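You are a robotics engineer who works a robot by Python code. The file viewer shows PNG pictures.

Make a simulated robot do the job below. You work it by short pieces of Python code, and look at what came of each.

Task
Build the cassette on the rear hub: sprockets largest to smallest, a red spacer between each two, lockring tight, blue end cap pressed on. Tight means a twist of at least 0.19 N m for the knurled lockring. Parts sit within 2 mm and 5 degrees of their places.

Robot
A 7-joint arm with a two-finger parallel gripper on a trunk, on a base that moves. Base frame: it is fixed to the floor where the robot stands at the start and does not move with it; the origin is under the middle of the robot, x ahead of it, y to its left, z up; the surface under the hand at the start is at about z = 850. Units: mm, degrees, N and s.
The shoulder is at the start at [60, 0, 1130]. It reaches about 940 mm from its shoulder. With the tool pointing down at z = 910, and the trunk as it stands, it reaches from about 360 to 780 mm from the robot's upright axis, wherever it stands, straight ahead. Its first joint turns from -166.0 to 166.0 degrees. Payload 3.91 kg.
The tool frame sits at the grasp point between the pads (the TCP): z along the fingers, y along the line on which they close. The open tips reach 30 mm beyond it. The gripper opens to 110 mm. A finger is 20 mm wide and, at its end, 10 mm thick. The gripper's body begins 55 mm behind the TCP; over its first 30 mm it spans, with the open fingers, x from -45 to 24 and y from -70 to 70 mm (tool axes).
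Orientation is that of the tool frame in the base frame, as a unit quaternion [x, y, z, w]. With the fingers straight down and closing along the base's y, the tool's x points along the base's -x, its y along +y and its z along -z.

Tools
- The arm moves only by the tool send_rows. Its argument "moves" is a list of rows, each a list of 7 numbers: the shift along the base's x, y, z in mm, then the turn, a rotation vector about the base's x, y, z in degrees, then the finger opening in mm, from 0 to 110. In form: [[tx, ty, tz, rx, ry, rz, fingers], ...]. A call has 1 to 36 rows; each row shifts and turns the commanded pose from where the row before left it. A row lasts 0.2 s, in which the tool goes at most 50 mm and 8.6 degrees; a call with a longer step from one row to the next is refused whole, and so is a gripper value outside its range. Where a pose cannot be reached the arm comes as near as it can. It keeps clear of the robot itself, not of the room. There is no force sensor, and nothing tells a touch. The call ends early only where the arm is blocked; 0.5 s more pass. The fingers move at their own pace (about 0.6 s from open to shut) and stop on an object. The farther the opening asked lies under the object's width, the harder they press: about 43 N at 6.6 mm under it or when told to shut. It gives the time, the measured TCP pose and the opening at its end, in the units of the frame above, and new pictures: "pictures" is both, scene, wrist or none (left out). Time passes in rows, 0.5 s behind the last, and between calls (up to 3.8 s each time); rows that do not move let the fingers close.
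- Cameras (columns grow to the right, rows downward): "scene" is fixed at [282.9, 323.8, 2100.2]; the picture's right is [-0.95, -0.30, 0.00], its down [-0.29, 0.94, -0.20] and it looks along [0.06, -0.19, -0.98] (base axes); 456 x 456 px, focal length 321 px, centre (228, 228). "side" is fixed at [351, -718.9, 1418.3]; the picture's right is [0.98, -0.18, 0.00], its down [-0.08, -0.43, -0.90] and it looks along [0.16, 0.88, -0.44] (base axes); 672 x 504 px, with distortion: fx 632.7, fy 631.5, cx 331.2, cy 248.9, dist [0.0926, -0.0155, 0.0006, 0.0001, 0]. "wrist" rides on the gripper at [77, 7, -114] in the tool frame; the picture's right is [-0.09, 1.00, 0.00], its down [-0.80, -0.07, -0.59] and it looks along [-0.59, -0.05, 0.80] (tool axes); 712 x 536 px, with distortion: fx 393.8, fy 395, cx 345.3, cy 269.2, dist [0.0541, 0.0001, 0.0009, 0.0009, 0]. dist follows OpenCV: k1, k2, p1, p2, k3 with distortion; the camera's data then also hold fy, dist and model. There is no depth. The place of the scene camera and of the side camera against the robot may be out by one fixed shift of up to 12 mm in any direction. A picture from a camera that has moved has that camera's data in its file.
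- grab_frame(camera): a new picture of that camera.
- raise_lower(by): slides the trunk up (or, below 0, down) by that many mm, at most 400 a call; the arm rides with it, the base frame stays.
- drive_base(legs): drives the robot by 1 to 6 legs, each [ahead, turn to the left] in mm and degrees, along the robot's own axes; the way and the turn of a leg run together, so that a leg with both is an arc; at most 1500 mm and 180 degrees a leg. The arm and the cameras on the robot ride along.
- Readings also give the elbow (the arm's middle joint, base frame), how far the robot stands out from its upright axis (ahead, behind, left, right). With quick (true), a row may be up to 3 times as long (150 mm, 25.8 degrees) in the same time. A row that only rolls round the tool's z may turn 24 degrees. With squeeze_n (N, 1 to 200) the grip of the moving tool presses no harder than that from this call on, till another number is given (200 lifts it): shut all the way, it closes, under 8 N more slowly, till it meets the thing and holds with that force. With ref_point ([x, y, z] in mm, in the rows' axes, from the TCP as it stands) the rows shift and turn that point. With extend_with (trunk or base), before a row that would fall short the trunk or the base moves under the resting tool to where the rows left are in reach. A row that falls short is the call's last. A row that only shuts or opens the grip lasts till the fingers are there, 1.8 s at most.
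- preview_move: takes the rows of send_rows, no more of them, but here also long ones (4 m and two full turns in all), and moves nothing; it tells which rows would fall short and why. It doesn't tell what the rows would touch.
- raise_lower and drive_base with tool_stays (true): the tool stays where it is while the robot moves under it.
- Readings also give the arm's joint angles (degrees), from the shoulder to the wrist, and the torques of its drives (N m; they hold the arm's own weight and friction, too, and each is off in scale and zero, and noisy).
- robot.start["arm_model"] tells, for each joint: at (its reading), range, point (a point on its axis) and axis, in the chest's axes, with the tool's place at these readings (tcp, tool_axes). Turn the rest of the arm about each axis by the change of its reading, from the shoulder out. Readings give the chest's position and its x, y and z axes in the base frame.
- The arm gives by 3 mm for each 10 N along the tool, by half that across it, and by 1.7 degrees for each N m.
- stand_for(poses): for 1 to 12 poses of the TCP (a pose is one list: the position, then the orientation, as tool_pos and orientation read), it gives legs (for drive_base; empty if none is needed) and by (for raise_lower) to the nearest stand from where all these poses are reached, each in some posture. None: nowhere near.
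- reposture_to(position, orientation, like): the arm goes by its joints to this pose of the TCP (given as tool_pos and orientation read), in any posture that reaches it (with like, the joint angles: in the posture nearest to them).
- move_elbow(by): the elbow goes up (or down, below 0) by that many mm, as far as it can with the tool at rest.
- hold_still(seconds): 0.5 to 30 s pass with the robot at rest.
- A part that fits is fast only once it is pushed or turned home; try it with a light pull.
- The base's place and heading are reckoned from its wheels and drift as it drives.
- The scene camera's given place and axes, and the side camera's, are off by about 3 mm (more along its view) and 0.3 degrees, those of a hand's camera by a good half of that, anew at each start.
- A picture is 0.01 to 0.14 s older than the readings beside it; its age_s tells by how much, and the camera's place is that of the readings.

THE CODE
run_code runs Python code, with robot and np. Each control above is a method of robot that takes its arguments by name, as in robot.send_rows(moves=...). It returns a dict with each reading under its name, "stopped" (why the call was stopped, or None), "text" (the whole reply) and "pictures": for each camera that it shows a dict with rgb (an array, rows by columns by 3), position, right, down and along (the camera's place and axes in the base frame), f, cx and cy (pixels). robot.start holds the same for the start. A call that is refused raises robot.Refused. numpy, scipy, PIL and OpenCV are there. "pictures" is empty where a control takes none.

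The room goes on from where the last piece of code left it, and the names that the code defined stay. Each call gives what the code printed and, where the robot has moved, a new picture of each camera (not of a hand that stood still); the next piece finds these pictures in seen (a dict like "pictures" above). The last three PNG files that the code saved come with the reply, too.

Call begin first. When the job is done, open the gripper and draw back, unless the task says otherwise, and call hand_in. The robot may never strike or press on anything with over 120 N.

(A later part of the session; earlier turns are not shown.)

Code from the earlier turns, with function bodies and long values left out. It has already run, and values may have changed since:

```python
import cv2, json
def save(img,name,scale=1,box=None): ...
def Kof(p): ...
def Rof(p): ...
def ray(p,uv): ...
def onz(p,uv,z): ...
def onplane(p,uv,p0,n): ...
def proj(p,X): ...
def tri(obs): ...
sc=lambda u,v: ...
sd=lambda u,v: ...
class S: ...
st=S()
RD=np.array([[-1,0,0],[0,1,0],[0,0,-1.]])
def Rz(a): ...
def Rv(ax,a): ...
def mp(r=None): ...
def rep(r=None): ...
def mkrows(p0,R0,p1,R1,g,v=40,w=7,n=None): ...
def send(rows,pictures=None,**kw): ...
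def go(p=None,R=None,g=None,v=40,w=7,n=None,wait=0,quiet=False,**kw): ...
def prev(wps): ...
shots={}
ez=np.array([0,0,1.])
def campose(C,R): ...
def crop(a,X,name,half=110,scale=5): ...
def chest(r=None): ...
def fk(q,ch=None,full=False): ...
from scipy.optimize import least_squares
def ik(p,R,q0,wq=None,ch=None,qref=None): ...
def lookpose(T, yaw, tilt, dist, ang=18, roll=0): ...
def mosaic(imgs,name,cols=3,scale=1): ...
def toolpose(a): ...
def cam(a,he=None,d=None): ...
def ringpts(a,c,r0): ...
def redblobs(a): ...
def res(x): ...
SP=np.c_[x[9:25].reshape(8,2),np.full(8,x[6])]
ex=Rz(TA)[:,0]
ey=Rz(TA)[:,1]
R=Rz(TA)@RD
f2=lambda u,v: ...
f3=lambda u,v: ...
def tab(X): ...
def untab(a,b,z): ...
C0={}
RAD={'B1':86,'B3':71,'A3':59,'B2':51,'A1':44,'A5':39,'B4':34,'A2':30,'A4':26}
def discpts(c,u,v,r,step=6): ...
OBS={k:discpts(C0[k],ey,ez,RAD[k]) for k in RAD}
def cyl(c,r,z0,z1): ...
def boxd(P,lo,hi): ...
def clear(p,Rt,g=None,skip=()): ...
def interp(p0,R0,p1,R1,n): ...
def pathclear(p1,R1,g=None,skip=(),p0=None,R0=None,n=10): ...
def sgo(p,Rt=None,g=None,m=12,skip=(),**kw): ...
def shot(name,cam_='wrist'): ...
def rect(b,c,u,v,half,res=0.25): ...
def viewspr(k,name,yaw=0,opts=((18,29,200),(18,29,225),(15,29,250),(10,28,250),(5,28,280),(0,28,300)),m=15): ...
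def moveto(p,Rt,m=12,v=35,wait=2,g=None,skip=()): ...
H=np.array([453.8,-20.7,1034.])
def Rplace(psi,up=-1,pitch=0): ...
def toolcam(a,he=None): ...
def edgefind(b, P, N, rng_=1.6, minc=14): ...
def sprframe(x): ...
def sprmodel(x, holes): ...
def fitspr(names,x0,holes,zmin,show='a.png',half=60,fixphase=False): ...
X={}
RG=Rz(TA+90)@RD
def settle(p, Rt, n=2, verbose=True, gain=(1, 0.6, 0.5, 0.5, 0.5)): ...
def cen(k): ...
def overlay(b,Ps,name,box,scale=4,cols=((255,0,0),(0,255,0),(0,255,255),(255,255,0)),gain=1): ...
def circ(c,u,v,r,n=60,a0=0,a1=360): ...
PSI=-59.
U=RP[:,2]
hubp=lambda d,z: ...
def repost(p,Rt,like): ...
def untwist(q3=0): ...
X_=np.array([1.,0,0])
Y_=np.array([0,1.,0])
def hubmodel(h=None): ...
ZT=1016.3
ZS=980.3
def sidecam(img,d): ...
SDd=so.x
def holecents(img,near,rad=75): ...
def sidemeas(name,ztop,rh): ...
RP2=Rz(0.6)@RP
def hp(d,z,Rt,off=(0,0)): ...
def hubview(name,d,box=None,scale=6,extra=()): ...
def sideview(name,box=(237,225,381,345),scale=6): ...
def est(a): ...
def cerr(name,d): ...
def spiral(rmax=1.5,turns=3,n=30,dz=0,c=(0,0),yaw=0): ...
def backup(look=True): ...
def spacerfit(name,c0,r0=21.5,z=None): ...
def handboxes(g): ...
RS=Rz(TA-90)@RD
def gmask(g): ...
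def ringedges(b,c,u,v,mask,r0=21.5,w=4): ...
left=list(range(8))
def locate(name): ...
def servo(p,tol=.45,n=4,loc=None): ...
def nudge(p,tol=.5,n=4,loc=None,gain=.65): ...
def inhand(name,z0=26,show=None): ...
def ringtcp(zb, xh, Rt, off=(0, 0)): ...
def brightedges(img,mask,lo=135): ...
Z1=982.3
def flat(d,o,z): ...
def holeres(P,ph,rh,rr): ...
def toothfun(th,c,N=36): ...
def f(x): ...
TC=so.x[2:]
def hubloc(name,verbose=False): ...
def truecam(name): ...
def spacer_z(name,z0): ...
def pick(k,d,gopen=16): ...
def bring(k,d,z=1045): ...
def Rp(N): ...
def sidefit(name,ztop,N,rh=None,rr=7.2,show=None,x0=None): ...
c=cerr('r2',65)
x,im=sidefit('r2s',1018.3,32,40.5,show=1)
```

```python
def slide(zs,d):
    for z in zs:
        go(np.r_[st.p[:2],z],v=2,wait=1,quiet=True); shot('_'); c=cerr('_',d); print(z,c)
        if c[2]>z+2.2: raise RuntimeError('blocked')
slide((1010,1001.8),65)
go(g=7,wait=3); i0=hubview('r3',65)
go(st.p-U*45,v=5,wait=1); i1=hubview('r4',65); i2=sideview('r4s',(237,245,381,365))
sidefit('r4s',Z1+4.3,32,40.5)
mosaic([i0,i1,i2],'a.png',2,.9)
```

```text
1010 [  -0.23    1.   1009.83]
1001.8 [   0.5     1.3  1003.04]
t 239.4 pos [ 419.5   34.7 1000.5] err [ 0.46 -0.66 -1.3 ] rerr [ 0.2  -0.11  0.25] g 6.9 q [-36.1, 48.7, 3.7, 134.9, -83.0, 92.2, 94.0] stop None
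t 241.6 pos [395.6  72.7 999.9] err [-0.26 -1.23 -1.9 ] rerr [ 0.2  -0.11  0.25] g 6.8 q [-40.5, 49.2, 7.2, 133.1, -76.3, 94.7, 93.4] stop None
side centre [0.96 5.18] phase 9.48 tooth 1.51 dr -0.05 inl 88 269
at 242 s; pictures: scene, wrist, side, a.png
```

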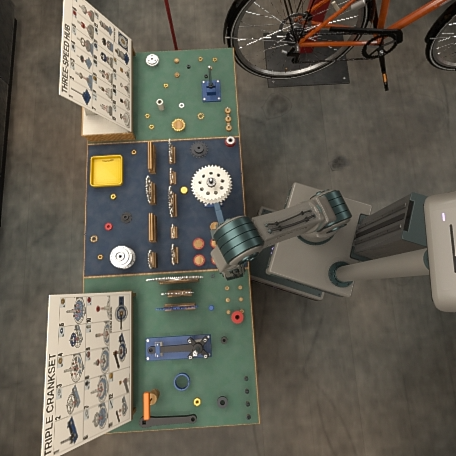

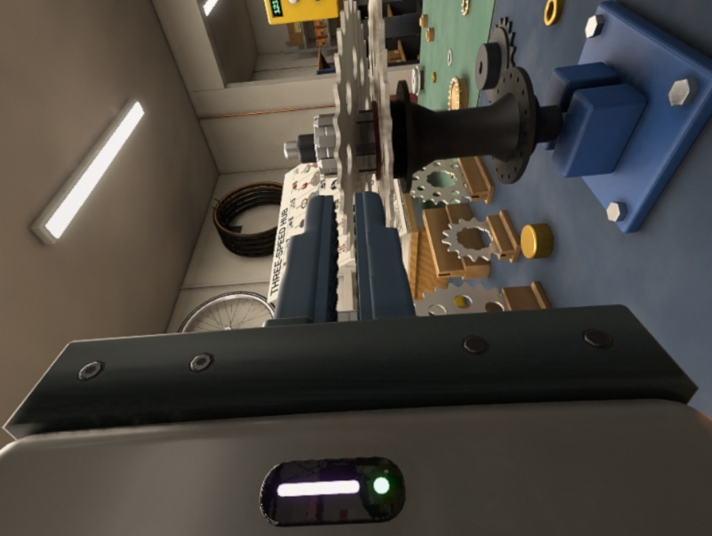

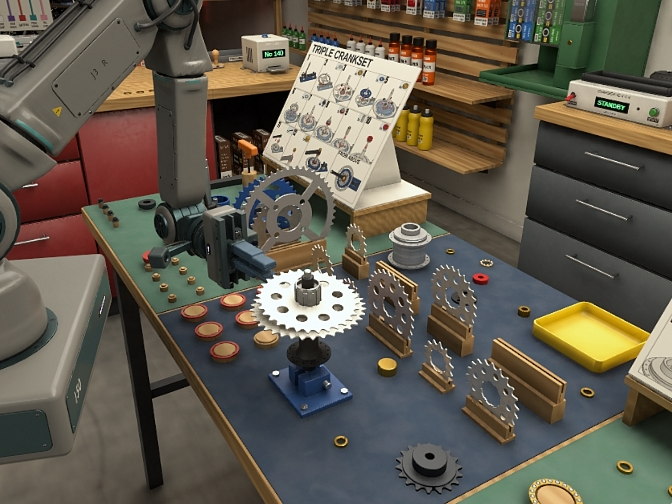

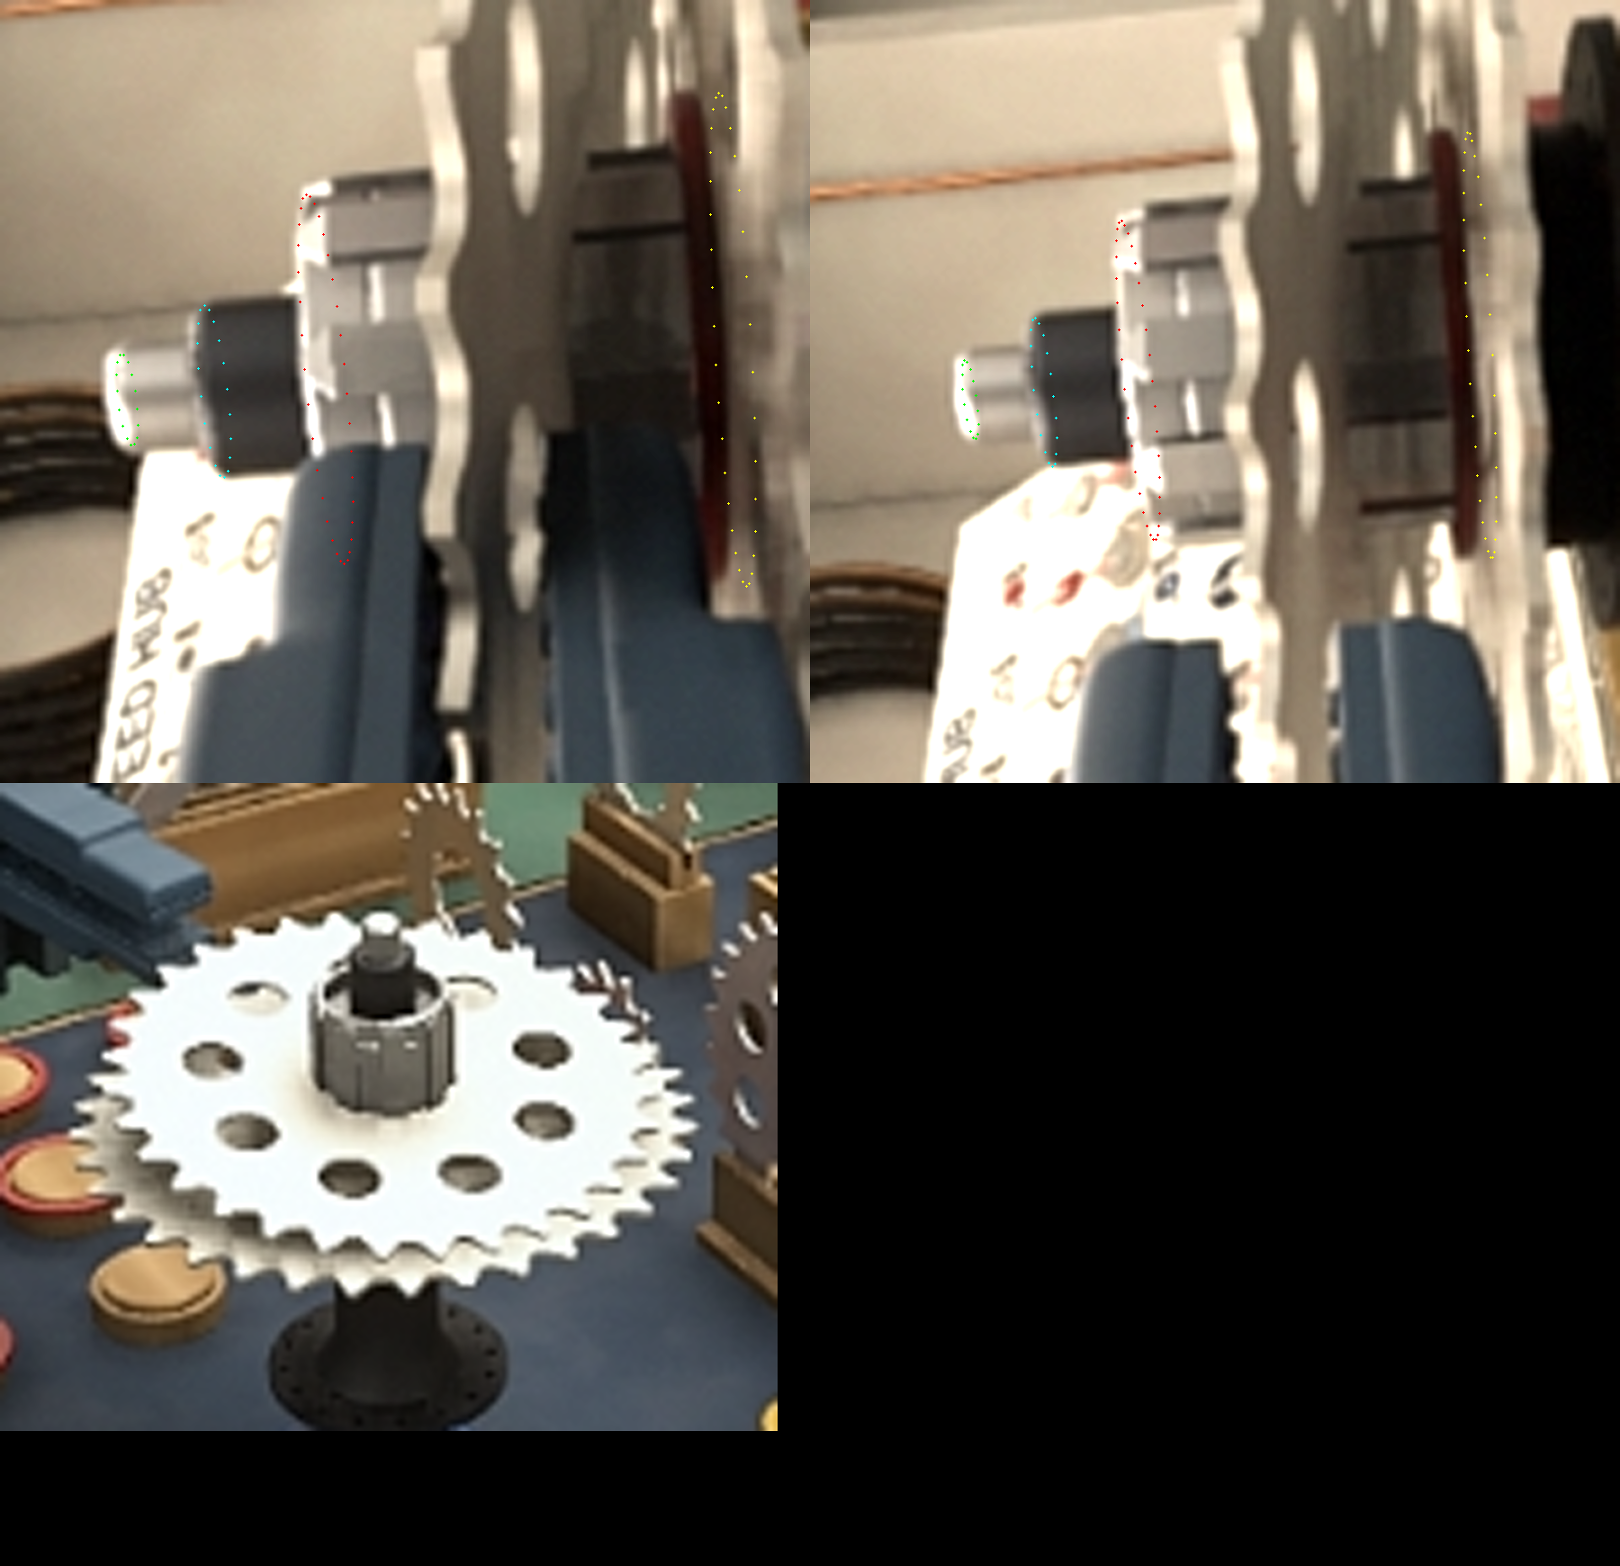

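```python
go(np.r_[st.p[:2],1024],g=0,v=8,quiet=True); go(hp(82,1024,RP2),v=10,wait=1)
ims=[hubview('r5',65)]
for z in (1015,1012,1009):
    go(np.r_[st.p[:2],z],v=1.5,wait=2); ims.append(hubview('r5',65))
mosaic(ims,'a.png',2,.8)
```

```text
t 243.9 pos [ 411.3   48.  1023.4] err [ 0.47 -1.14 -0.6 ] rerr [ 0.2  -0.11  0.25] g 0.0 q [-37.0, 45.0, 6.0, 135.7, -80.5, 94.0, 91.4] stop None
t 245.5 pos [ 410.7   48.2 1015.7] err [-0.13 -0.94  0.7 ] rerr [ 0.2  -0.11  0.25] g 0.0 q [-37.0, 46.3, 5.8, 135.3, -80.6, 93.8, 92.3] stop None
t 246.4 pos [ 412.1   48.9 1010.7] err [ 1.27 -0.24 -1.3 ] rerr [ 0.2  -0.11  0.25] g 0.0 q [-37.1, 47.0, 5.8, 135.0, -80.6, 93.8, 92.7] stop None
t 247.3 pos [ 410.1   48.2 1008.8] err [-0.73 -0.94 -0.2 ] rerr [ 0.2  -0.11  0.25] g 0.0 q [-37.1, 47.5, 5.7, 134.8, -80.6, 93.7, 93.0] stop None
at 247 s; pictures: scene, wrist, side, a.png
```

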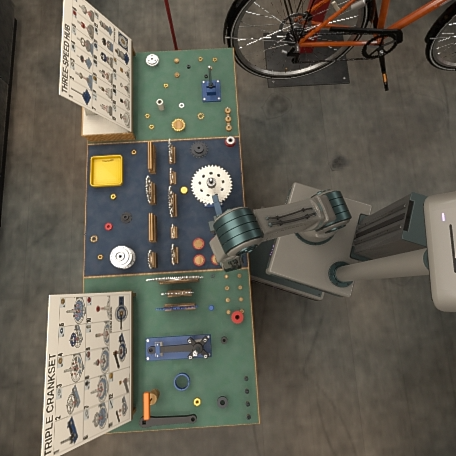

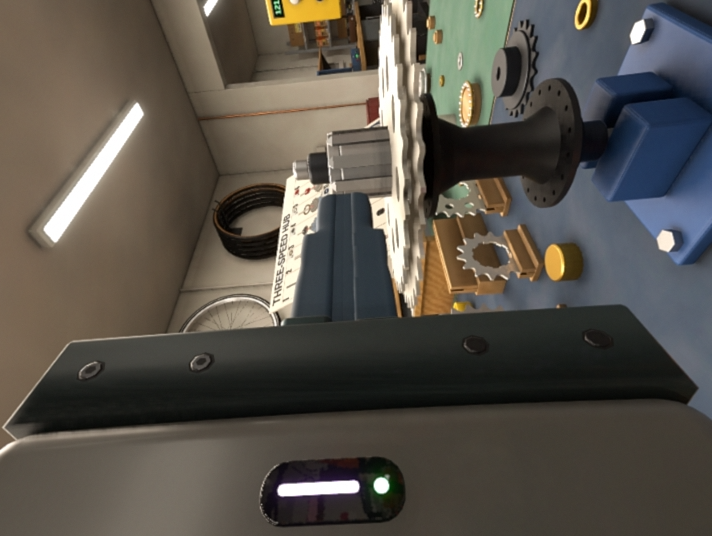

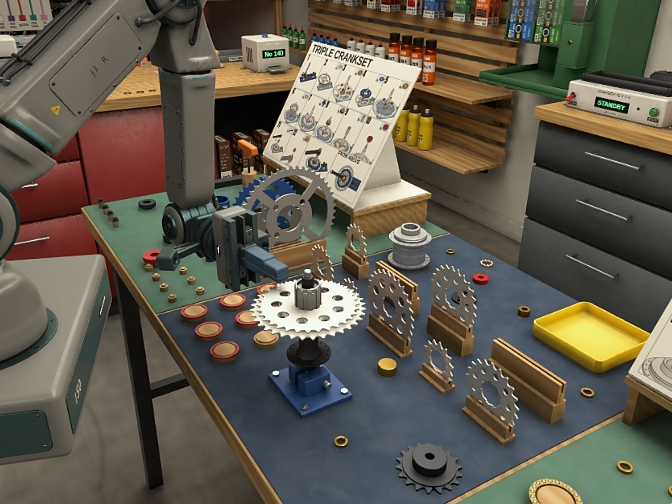

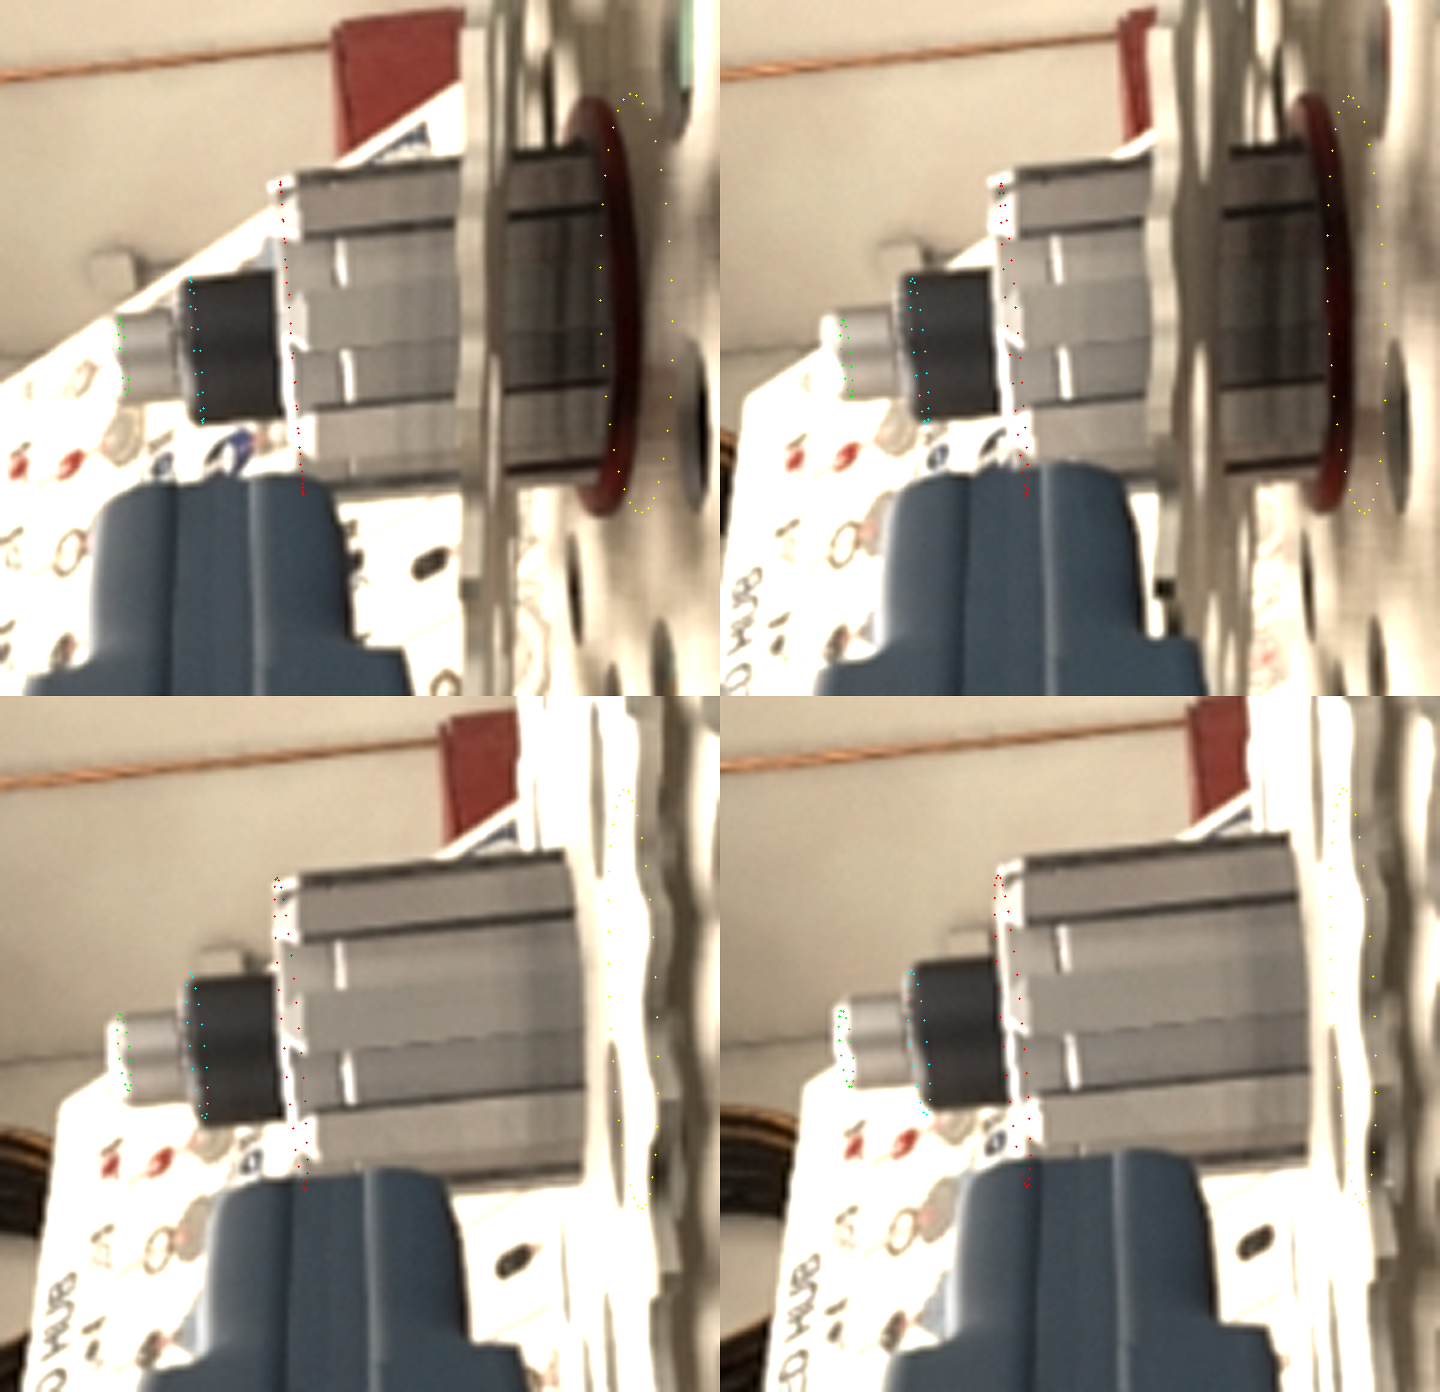

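```python
def levelview(zc,name='lv',d=118,out='a.png'):
    go(hp(d,st.p[2],RP2),v=12,quiet=True); go(hp(d,zc+7,RP2),v=8,wait=1,quiet=True)
    a=shot(name); b=cam(a); dd=np.r_[H[:2]-b['position'][:2],0]; dd/=np.linalg.norm(dd)
    im=rect(b,[H[0],H[1],1005],np.cross(dd,ez),ez,80,.1)[450:1150].copy()
    for k in range(9):
        y=int(round(799.5-450-(ZS+4.3*k+1-1005)*10)); cv2.line(im,(0,y),(40,y),(255,0,0),1); cv2.line(im,(790,y),(810,y),(0,0,255),1)
    for z in (ZT,1026.5,1034.4):
        y=int(round(799.5-450-(z-1005)*10)); cv2.line(im,(600,y),(680,y),(0,255,0),1)
    if out: save(im,out)
    return im
_=levelview(984)
```

```text
at 249 s; pictures: scene, wrist, side, a.png
```

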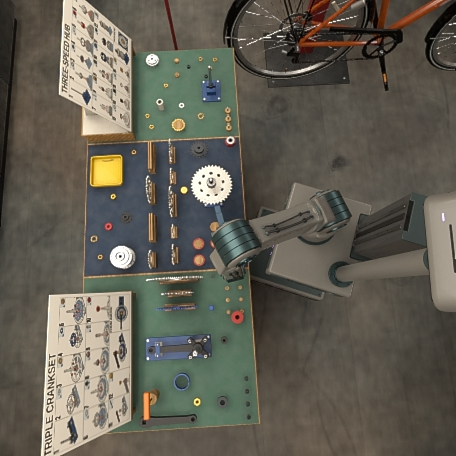

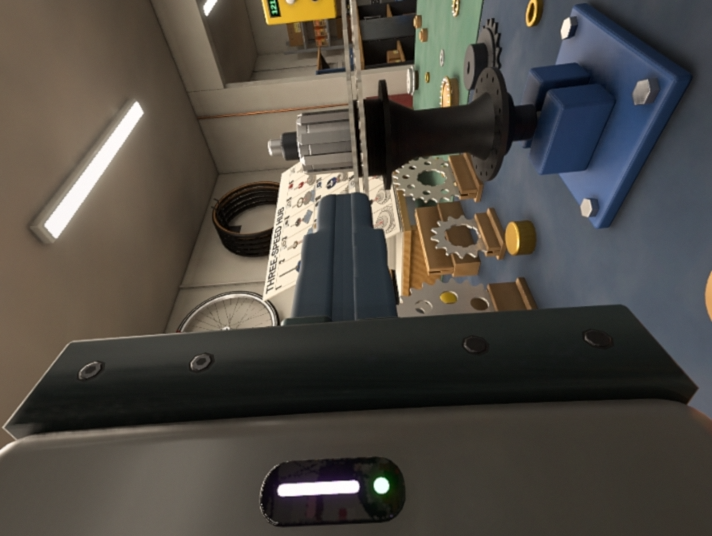

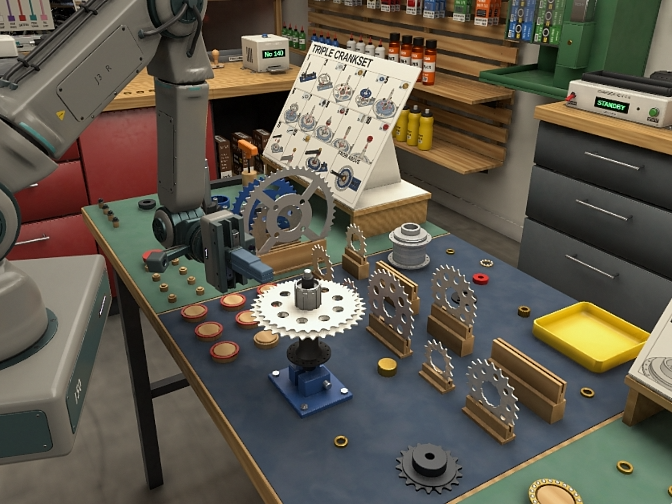

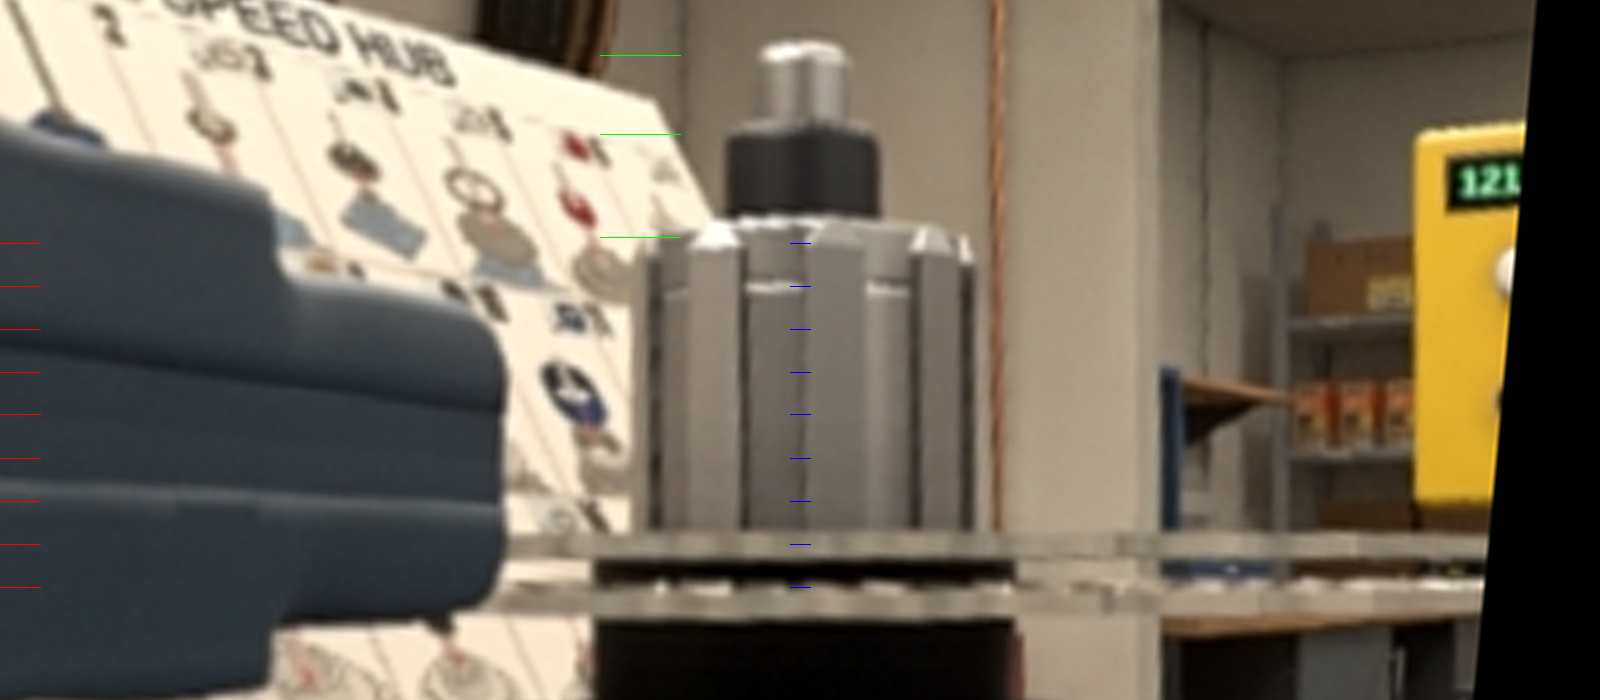

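```python
OBS['s2']=discpts([H[0],H[1],985.6],ex,ey,68)
backup()
for j in left:
    for nm,Rt in (('RS',RS),('R',R)):
        p=SP[j]+[0,0,26]; c=min(clear(p+[0,0,h],Rt,54) for h in (20,40,60,90,120))
        q,e=ik(p,Rt,[-20,30,0,130,0,20,0],wq=[0,0,.02,0,0,0,0],qref=np.zeros(7))
        print(j,nm,np.round(tab(SP[j])),c,np.round(q),round(e,1),prev([(p+[0,0,200],Rt),(p,Rt)])[:150])
```

```text
t 254.6 pos [ 399.6   99.8 1108.5] err [-0.4 -0.2 -1.5] rerr [ 0.28 -0.16  0.21] g 0.0 q [-12.0, 3.2, 4.4, 126.2, 0.0, 50.3, -14.8] stop None
1 RS [-70. 132. 860.] (np.float64(12.6), 's1', 'body') [-16.  31.  -0. 145.   0.   4.  84.] 0.0 every row is in reach
1 R [-70. 132. 860.] (np.float64(4.5), 's1', 'body') [-16.  31.   0. 145.   0.   4.  -6.] 0.0 every row is in reach
2 RS [ 66. 196. 860.] (np.float64(20.4), 'cr1', 'cam') [-26.  39.  -0. 120.   0.  21.  95.] 0.0 every row is in reach
2 R [ 66. 196. 860.] (np.float64(26.4), 'table', 'f1') [-26.  39.   0. 120.   0.  21.   5.] 0.0 every row is in reach
3 RS [ -2. 196. 860.] (np.float64(26.4), 'table', 'f1') [-27.  34.  -0. 133.   0.  13.  96.] 0.0 every row is in reach
3 R [ -2. 196. 860.] (np.float64(26.4), 'table', 'f1') [-27.  34.   0. 133.   0.  13.   6.] 0.0 every row is in reach
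4 RS [-70. 196. 860.] (np.float64(26.4), 'table', 'f1') [-28.  31.  -0. 145.   0.   4.  97.] 0.0 every row is in reach
4 R [-70. 196. 860.] (np.float64(26.4), 'table', 'f1') [-28.  31.   0. 145.   0.   4.   7.] 0.0 every row is in reach
5 RS [ 66. 260. 860.] (np.float64(-16.6), 'cr1', 'cam') [-34.  39.  -0. 118.   0.  22. 103.] 0.0 every row is in reach
5 R [ 66. 260. 860.] (np.float64(15.6), 'cr1', 'body') [-34.  39.   0. 118.   0.  22.  13.] 0.0 every row is in reach
6 RS [ -2. 260. 860.] (np.float64(23.9), 'cr1', 'cam') [-37.  35.  -0. 131.   0.  14. 106.] 0.0 every row is in reach
6 R [ -2. 260. 860.] (np.float64(15.9), 'cr1', 'body') [-37.  35.   0. 131.   0.  14.  16.] 0.0 every row is in reach
7 RS [-70. 260. 860.] (np.float64(26.4), 'table', 'f1') [-40.  31.  -0. 142.   0.   6. 109.] 0.0 every row is in reach
7 R [-70. 260. 860.] (np.float64(26.4), 'table', 'f1') [-40.  31.   0. 142.   0.   6.  19.] 0.0 every row is in reach
at 255 s; pictures: scene, wrist, side
```

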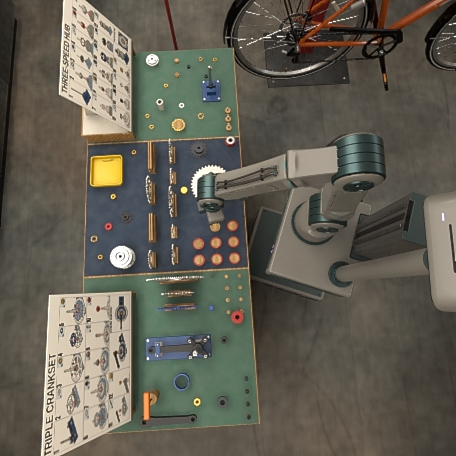

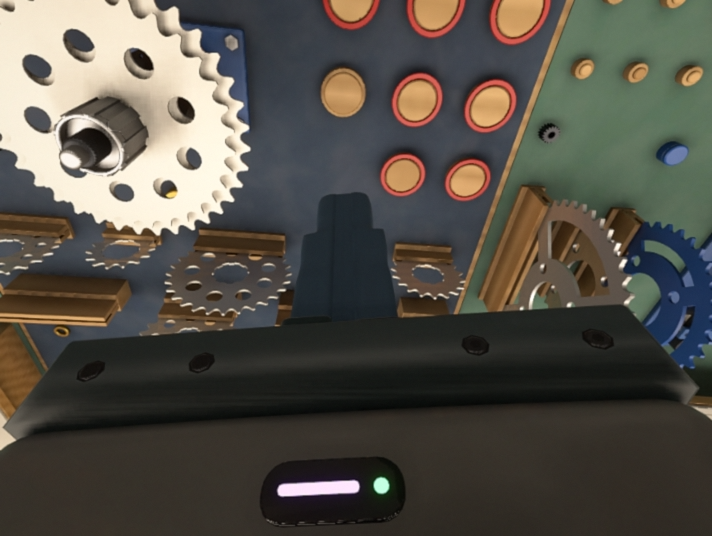

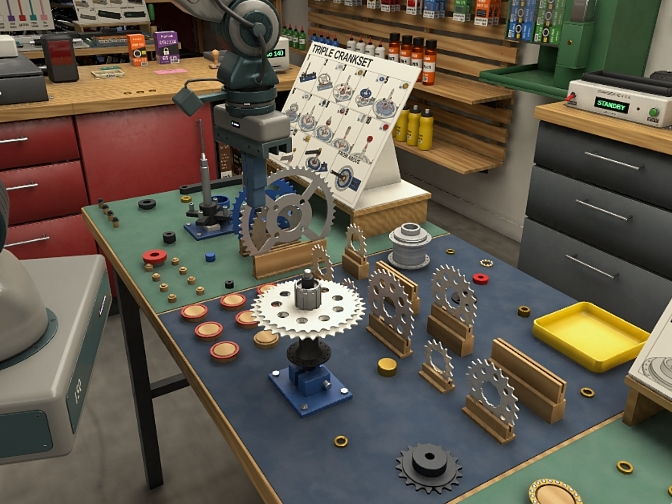

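```python
def get_spacer(j,Rt):
    pg=SP[j]+[0,0,26]
    sgo(np.r_[pg[:2],1070],Rt,g=52,w=8.5,m=10,quiet=True)
    sgo(pg+[0,0,18],Rt,m=9,v=25,wait=1)
    shot('_'); e=locate('_')-st.p; print('  hover',e); st.p=st.p+.7*e
    go(pg,Rt,v=6,wait=2,quiet=True); e=nudge(pg,tol=.5,n=5)
    if np.abs(e).max()>.9: raise RuntimeError('not centred')
    go(g=39.5,wait=4); left.remove(j)
    go(pg+[0,0,6],v=2,quiet=True); go(pg+[0,0,40],v=10,wait=1,quiet=True)
    a=shot('sp'); x=inhand('sp'); save(a['rgb'],'a.png',3,(240,100,460,300))
    if abs(x[2]-26)>1 or np.abs(x[3:]).max()>3: raise RuntimeError('bad grip')
    return x
def put_spacer(k,xh):
    # k: number of the sprocket it goes on
    ztop=Z1+4.3*(k-1)
    sgo(np.r_[st.p[:2],1085],m=5,quiet=True); sgo(ringtcp(1052,xh,RS),RS,m=5,w=8.5,quiet=True)
    p=ringtcp(1026,xh,RS); go(p,v=12,wait=1,quiet=True)
    shot('_'); st.p=st.p+.8*(hubloc('_',True)-st.p)
    p=ringtcp(1018.5,xh,RS); go(p,v=4,wait=2,quiet=True)
    e=nudge(p,tol=.4,n=7,loc=hubloc)
    ims=[]; zend=ztop+30.8
    for zb in (1014,1010):
        p=ringtcp(zb,xh,RS); p[2]=max(p[2],zend)
        go(p,v=1.5,wait=1,quiet=True); a=shot('q3'); e=hubloc('q3')-st.p; print(zb,e); x2=inhand('q3',27)
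        ims.append(cv2.resize(a['rgb'][130:300,260:440],None,fx=4,fy=4,interpolation=cv2.INTER_CUBIC))
        if abs(x2[4])>7 or e[2]>2.2: mosaic(ims,'a.png',2); raise RuntimeError('spacer caught')
        st.p=st.p+np.r_[.5*e[:2],0]
    p[2]=zend; go(p,v=3,wait=1,quiet=True); a=shot('q4'); print('end',hubloc('q4')-p)
    go(g=50,wait=3,quiet=True); go(np.r_[p[:2],1080],v=12,wait=1,quiet=True)
    shot('q5'); hubloc('q5',True)
    ims+=[overlay(truecam('q5'),[circ([H[0],H[1],ztop+2.3],X_,Y_,21.5)],None,(260,70,440,240),4,cols=((0,0,255),)),sideview('q5s',(267,260,351,335),9)]
    mosaic(ims,'a.png',2)
xh=get_spacer(1,RS)
```

```text
t 259.7 pos [340.4  77.9 903.6] err [-0.88 -0.14 -0.82] rerr [-0.35 -0.31 -0.02] g 52.3 q [-15.5, 27.2, 0.3, 145.2, -4.1, 7.4, 89.0] stop None
  hover [-0.36  0.01 -0.53]
  err [ 0.38 -0.44  0.13]
t 262.5 pos [343.1  77.7 886.1] err [ 1.82 -0.34 -0.32] rerr [-0.45 -0.25 -0.02] g 42.0 q [-15.9, 30.8, -0.2, 144.8, -4.0, 4.3, 88.8] stop None
in hand [ 0.55 -0.12 26.    0.63  0.67] 38 0.07568104658677594
at 265 s; pictures: scene, wrist, side, a.png
```

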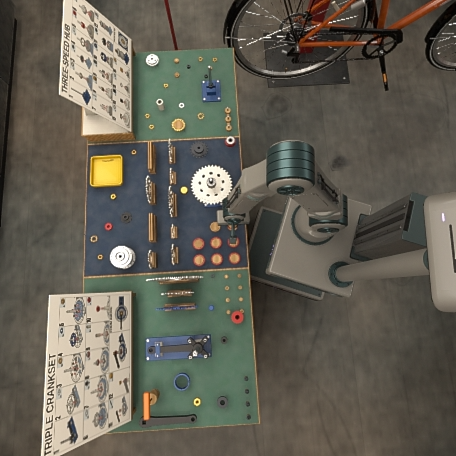

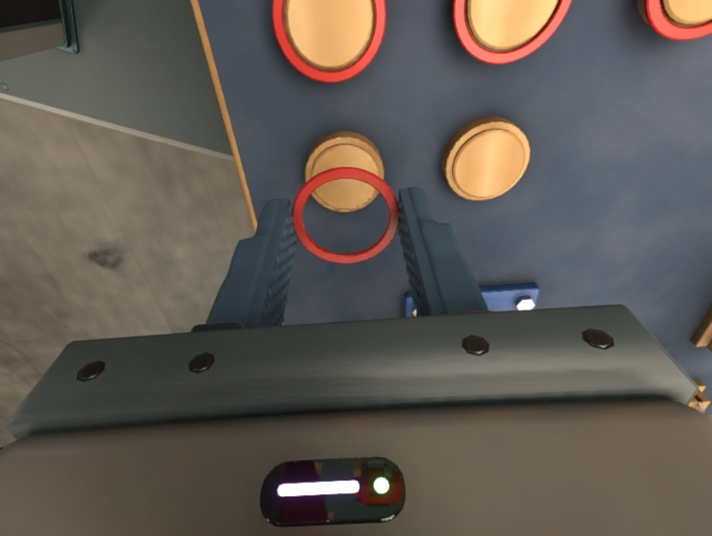

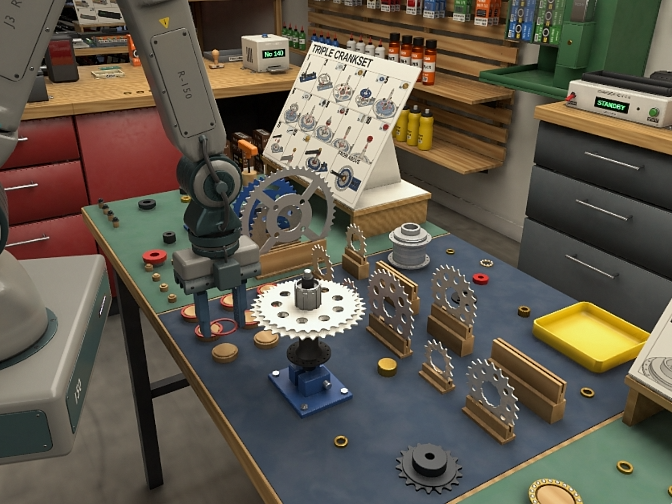

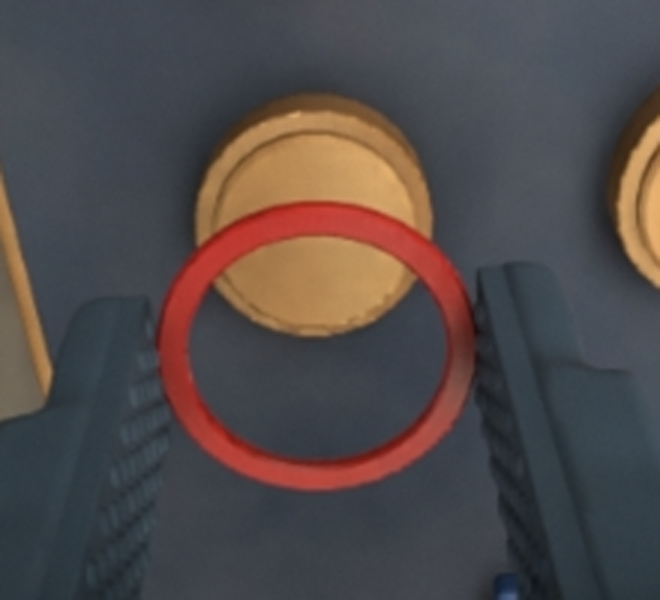

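```python
put_spacer(2,xh)
```

```text
hubloc [ 1.04 -0.38  1.44 -0.21] 826 0.036517149129757
  err [ 0.43 -0.33 -0.25]
  err [ 0.3  -0.29 -0.08]
1014 [ 0.45 -0.13  0.69]
in hand [-0.17 -0.19 27.44  0.49 -0.  ] 38 0.08293327459038902
1010 [ 0.19 -0.19  0.26]
in hand [-0.16 -0.24 27.41  0.55 -0.05] 35 0.09745141406322697
end [-0.42  0.08  0.37]
hubloc [ 0.01 -0.1   0.97 -0.23] 745 0.04216056770062845
at 277 s; pictures: scene, wrist, side, a.png
```

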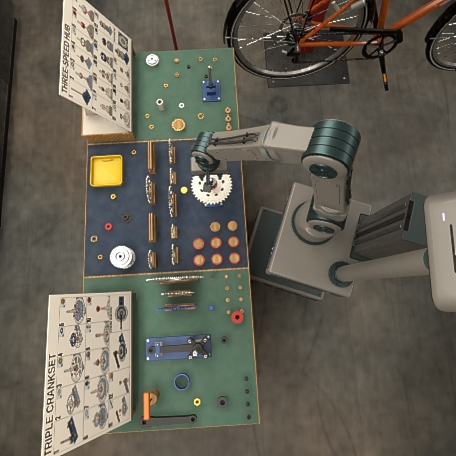

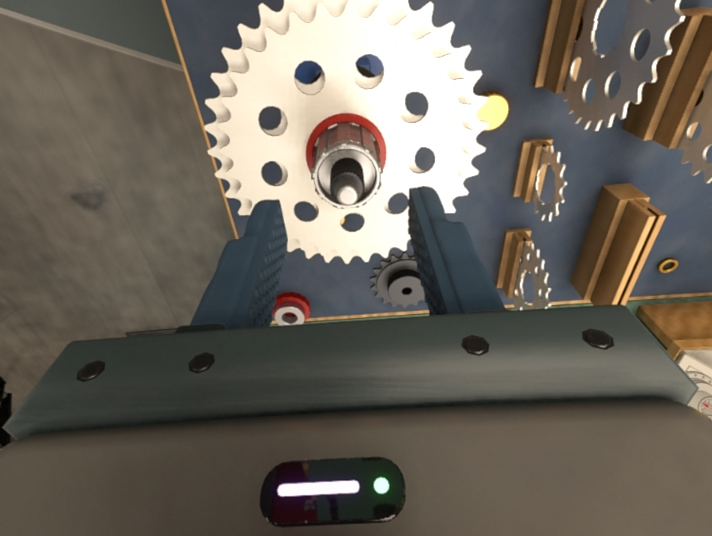

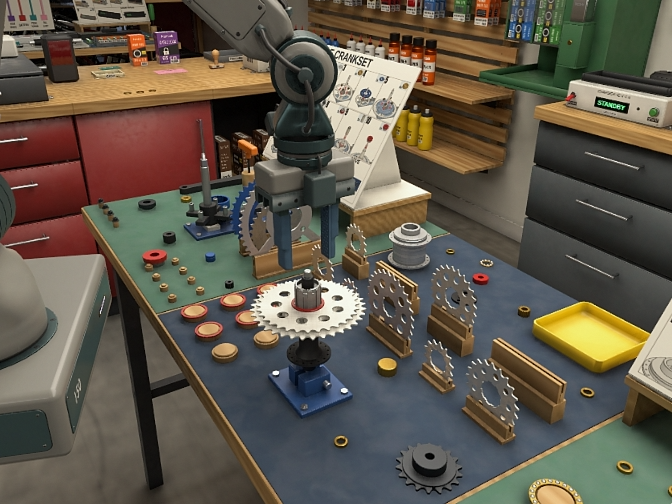

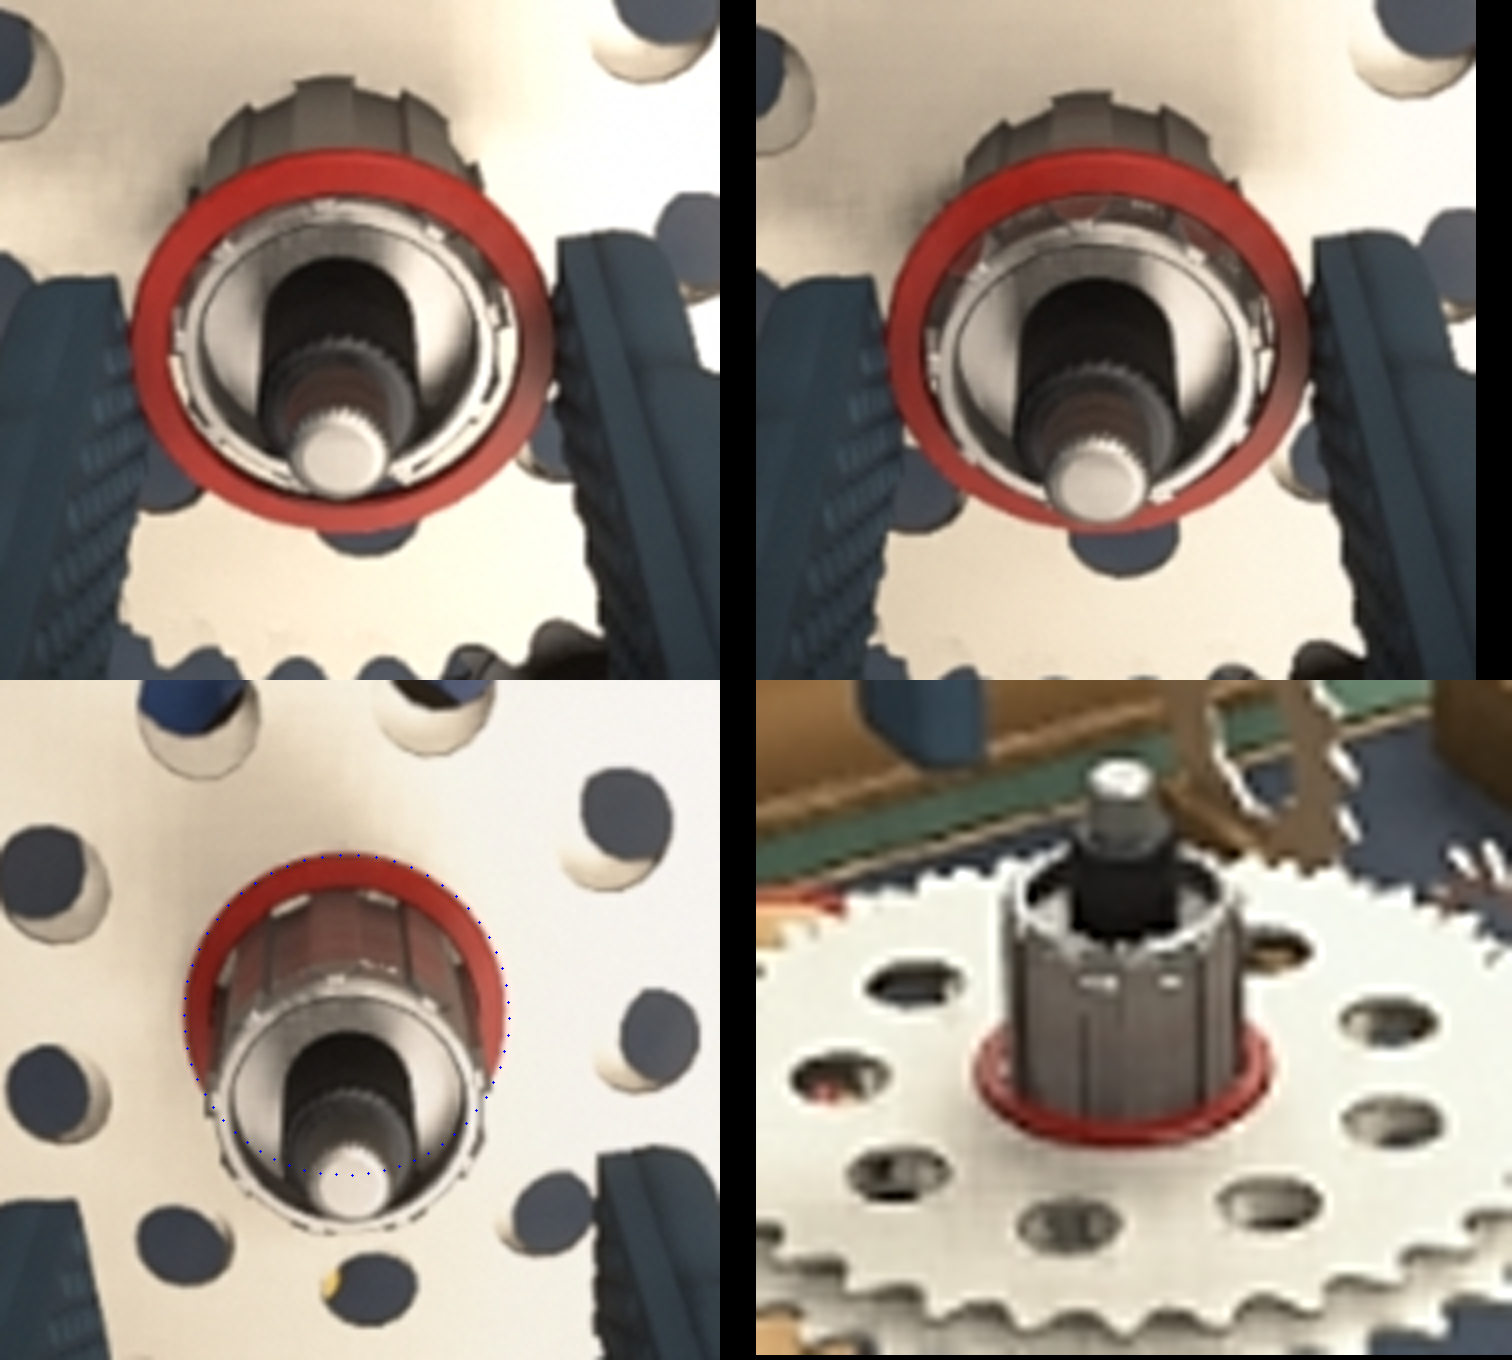

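```python
def survey(k,x0,holes,zmin,yaws=(30,-30),half=60):
    sgo(np.r_[st.p[:2],max(st.p[2],1100)],m=5,quiet=True); go(g=110,quiet=True)
    sgo(np.r_[(untab(70,tab(C0[k])[1]*.6,0))[:2],1110],R,w=8.5,quiet=True)
    if abs(st.last['joint angles'][2])>12: untwist(0)
    for i,y in enumerate(yaws): viewspr(k,k+'_%d'%(i+1),y)
    X[k]=fitspr([k+'_%d'%i for i in range(len(yaws)+1)],x0,holes,zmin,half=half)
survey('A3',[157.5,34,915,0,0,0,16.,17.3,9,36.3,7],True,888)
```

```text
t 282.8 pos [ 548.1   12.7 1042.8] err [-2.27  0.91 -2.39] rerr [0.52 0.29 0.19] g 109.9 q [13.1, 26.1, 16.0, 107.6, -3.8, 44.2, -47.4] stop None
t 285.1 pos [ 519.3   71.2 1044.2] err [-0.97  0.41 -0.99] rerr [ 0.17 -0.07 -0.25] g 109.9 q [-9.7, 21.5, -0.3, 113.8, -2.1, 39.8, 20.2] stop None
x [157.73  35.18 912.87  -0.07  -0.85   0.11  16.05  17.37   9.    36.66   7.36] 
ds [-0.08 -0.09  0.03 -0.08  0.02 -0.07  0.51  0.06  0.04] n [138, 131, 117] med 0.15212507389187968
at 285 s; pictures: scene, wrist, side, a.png
```

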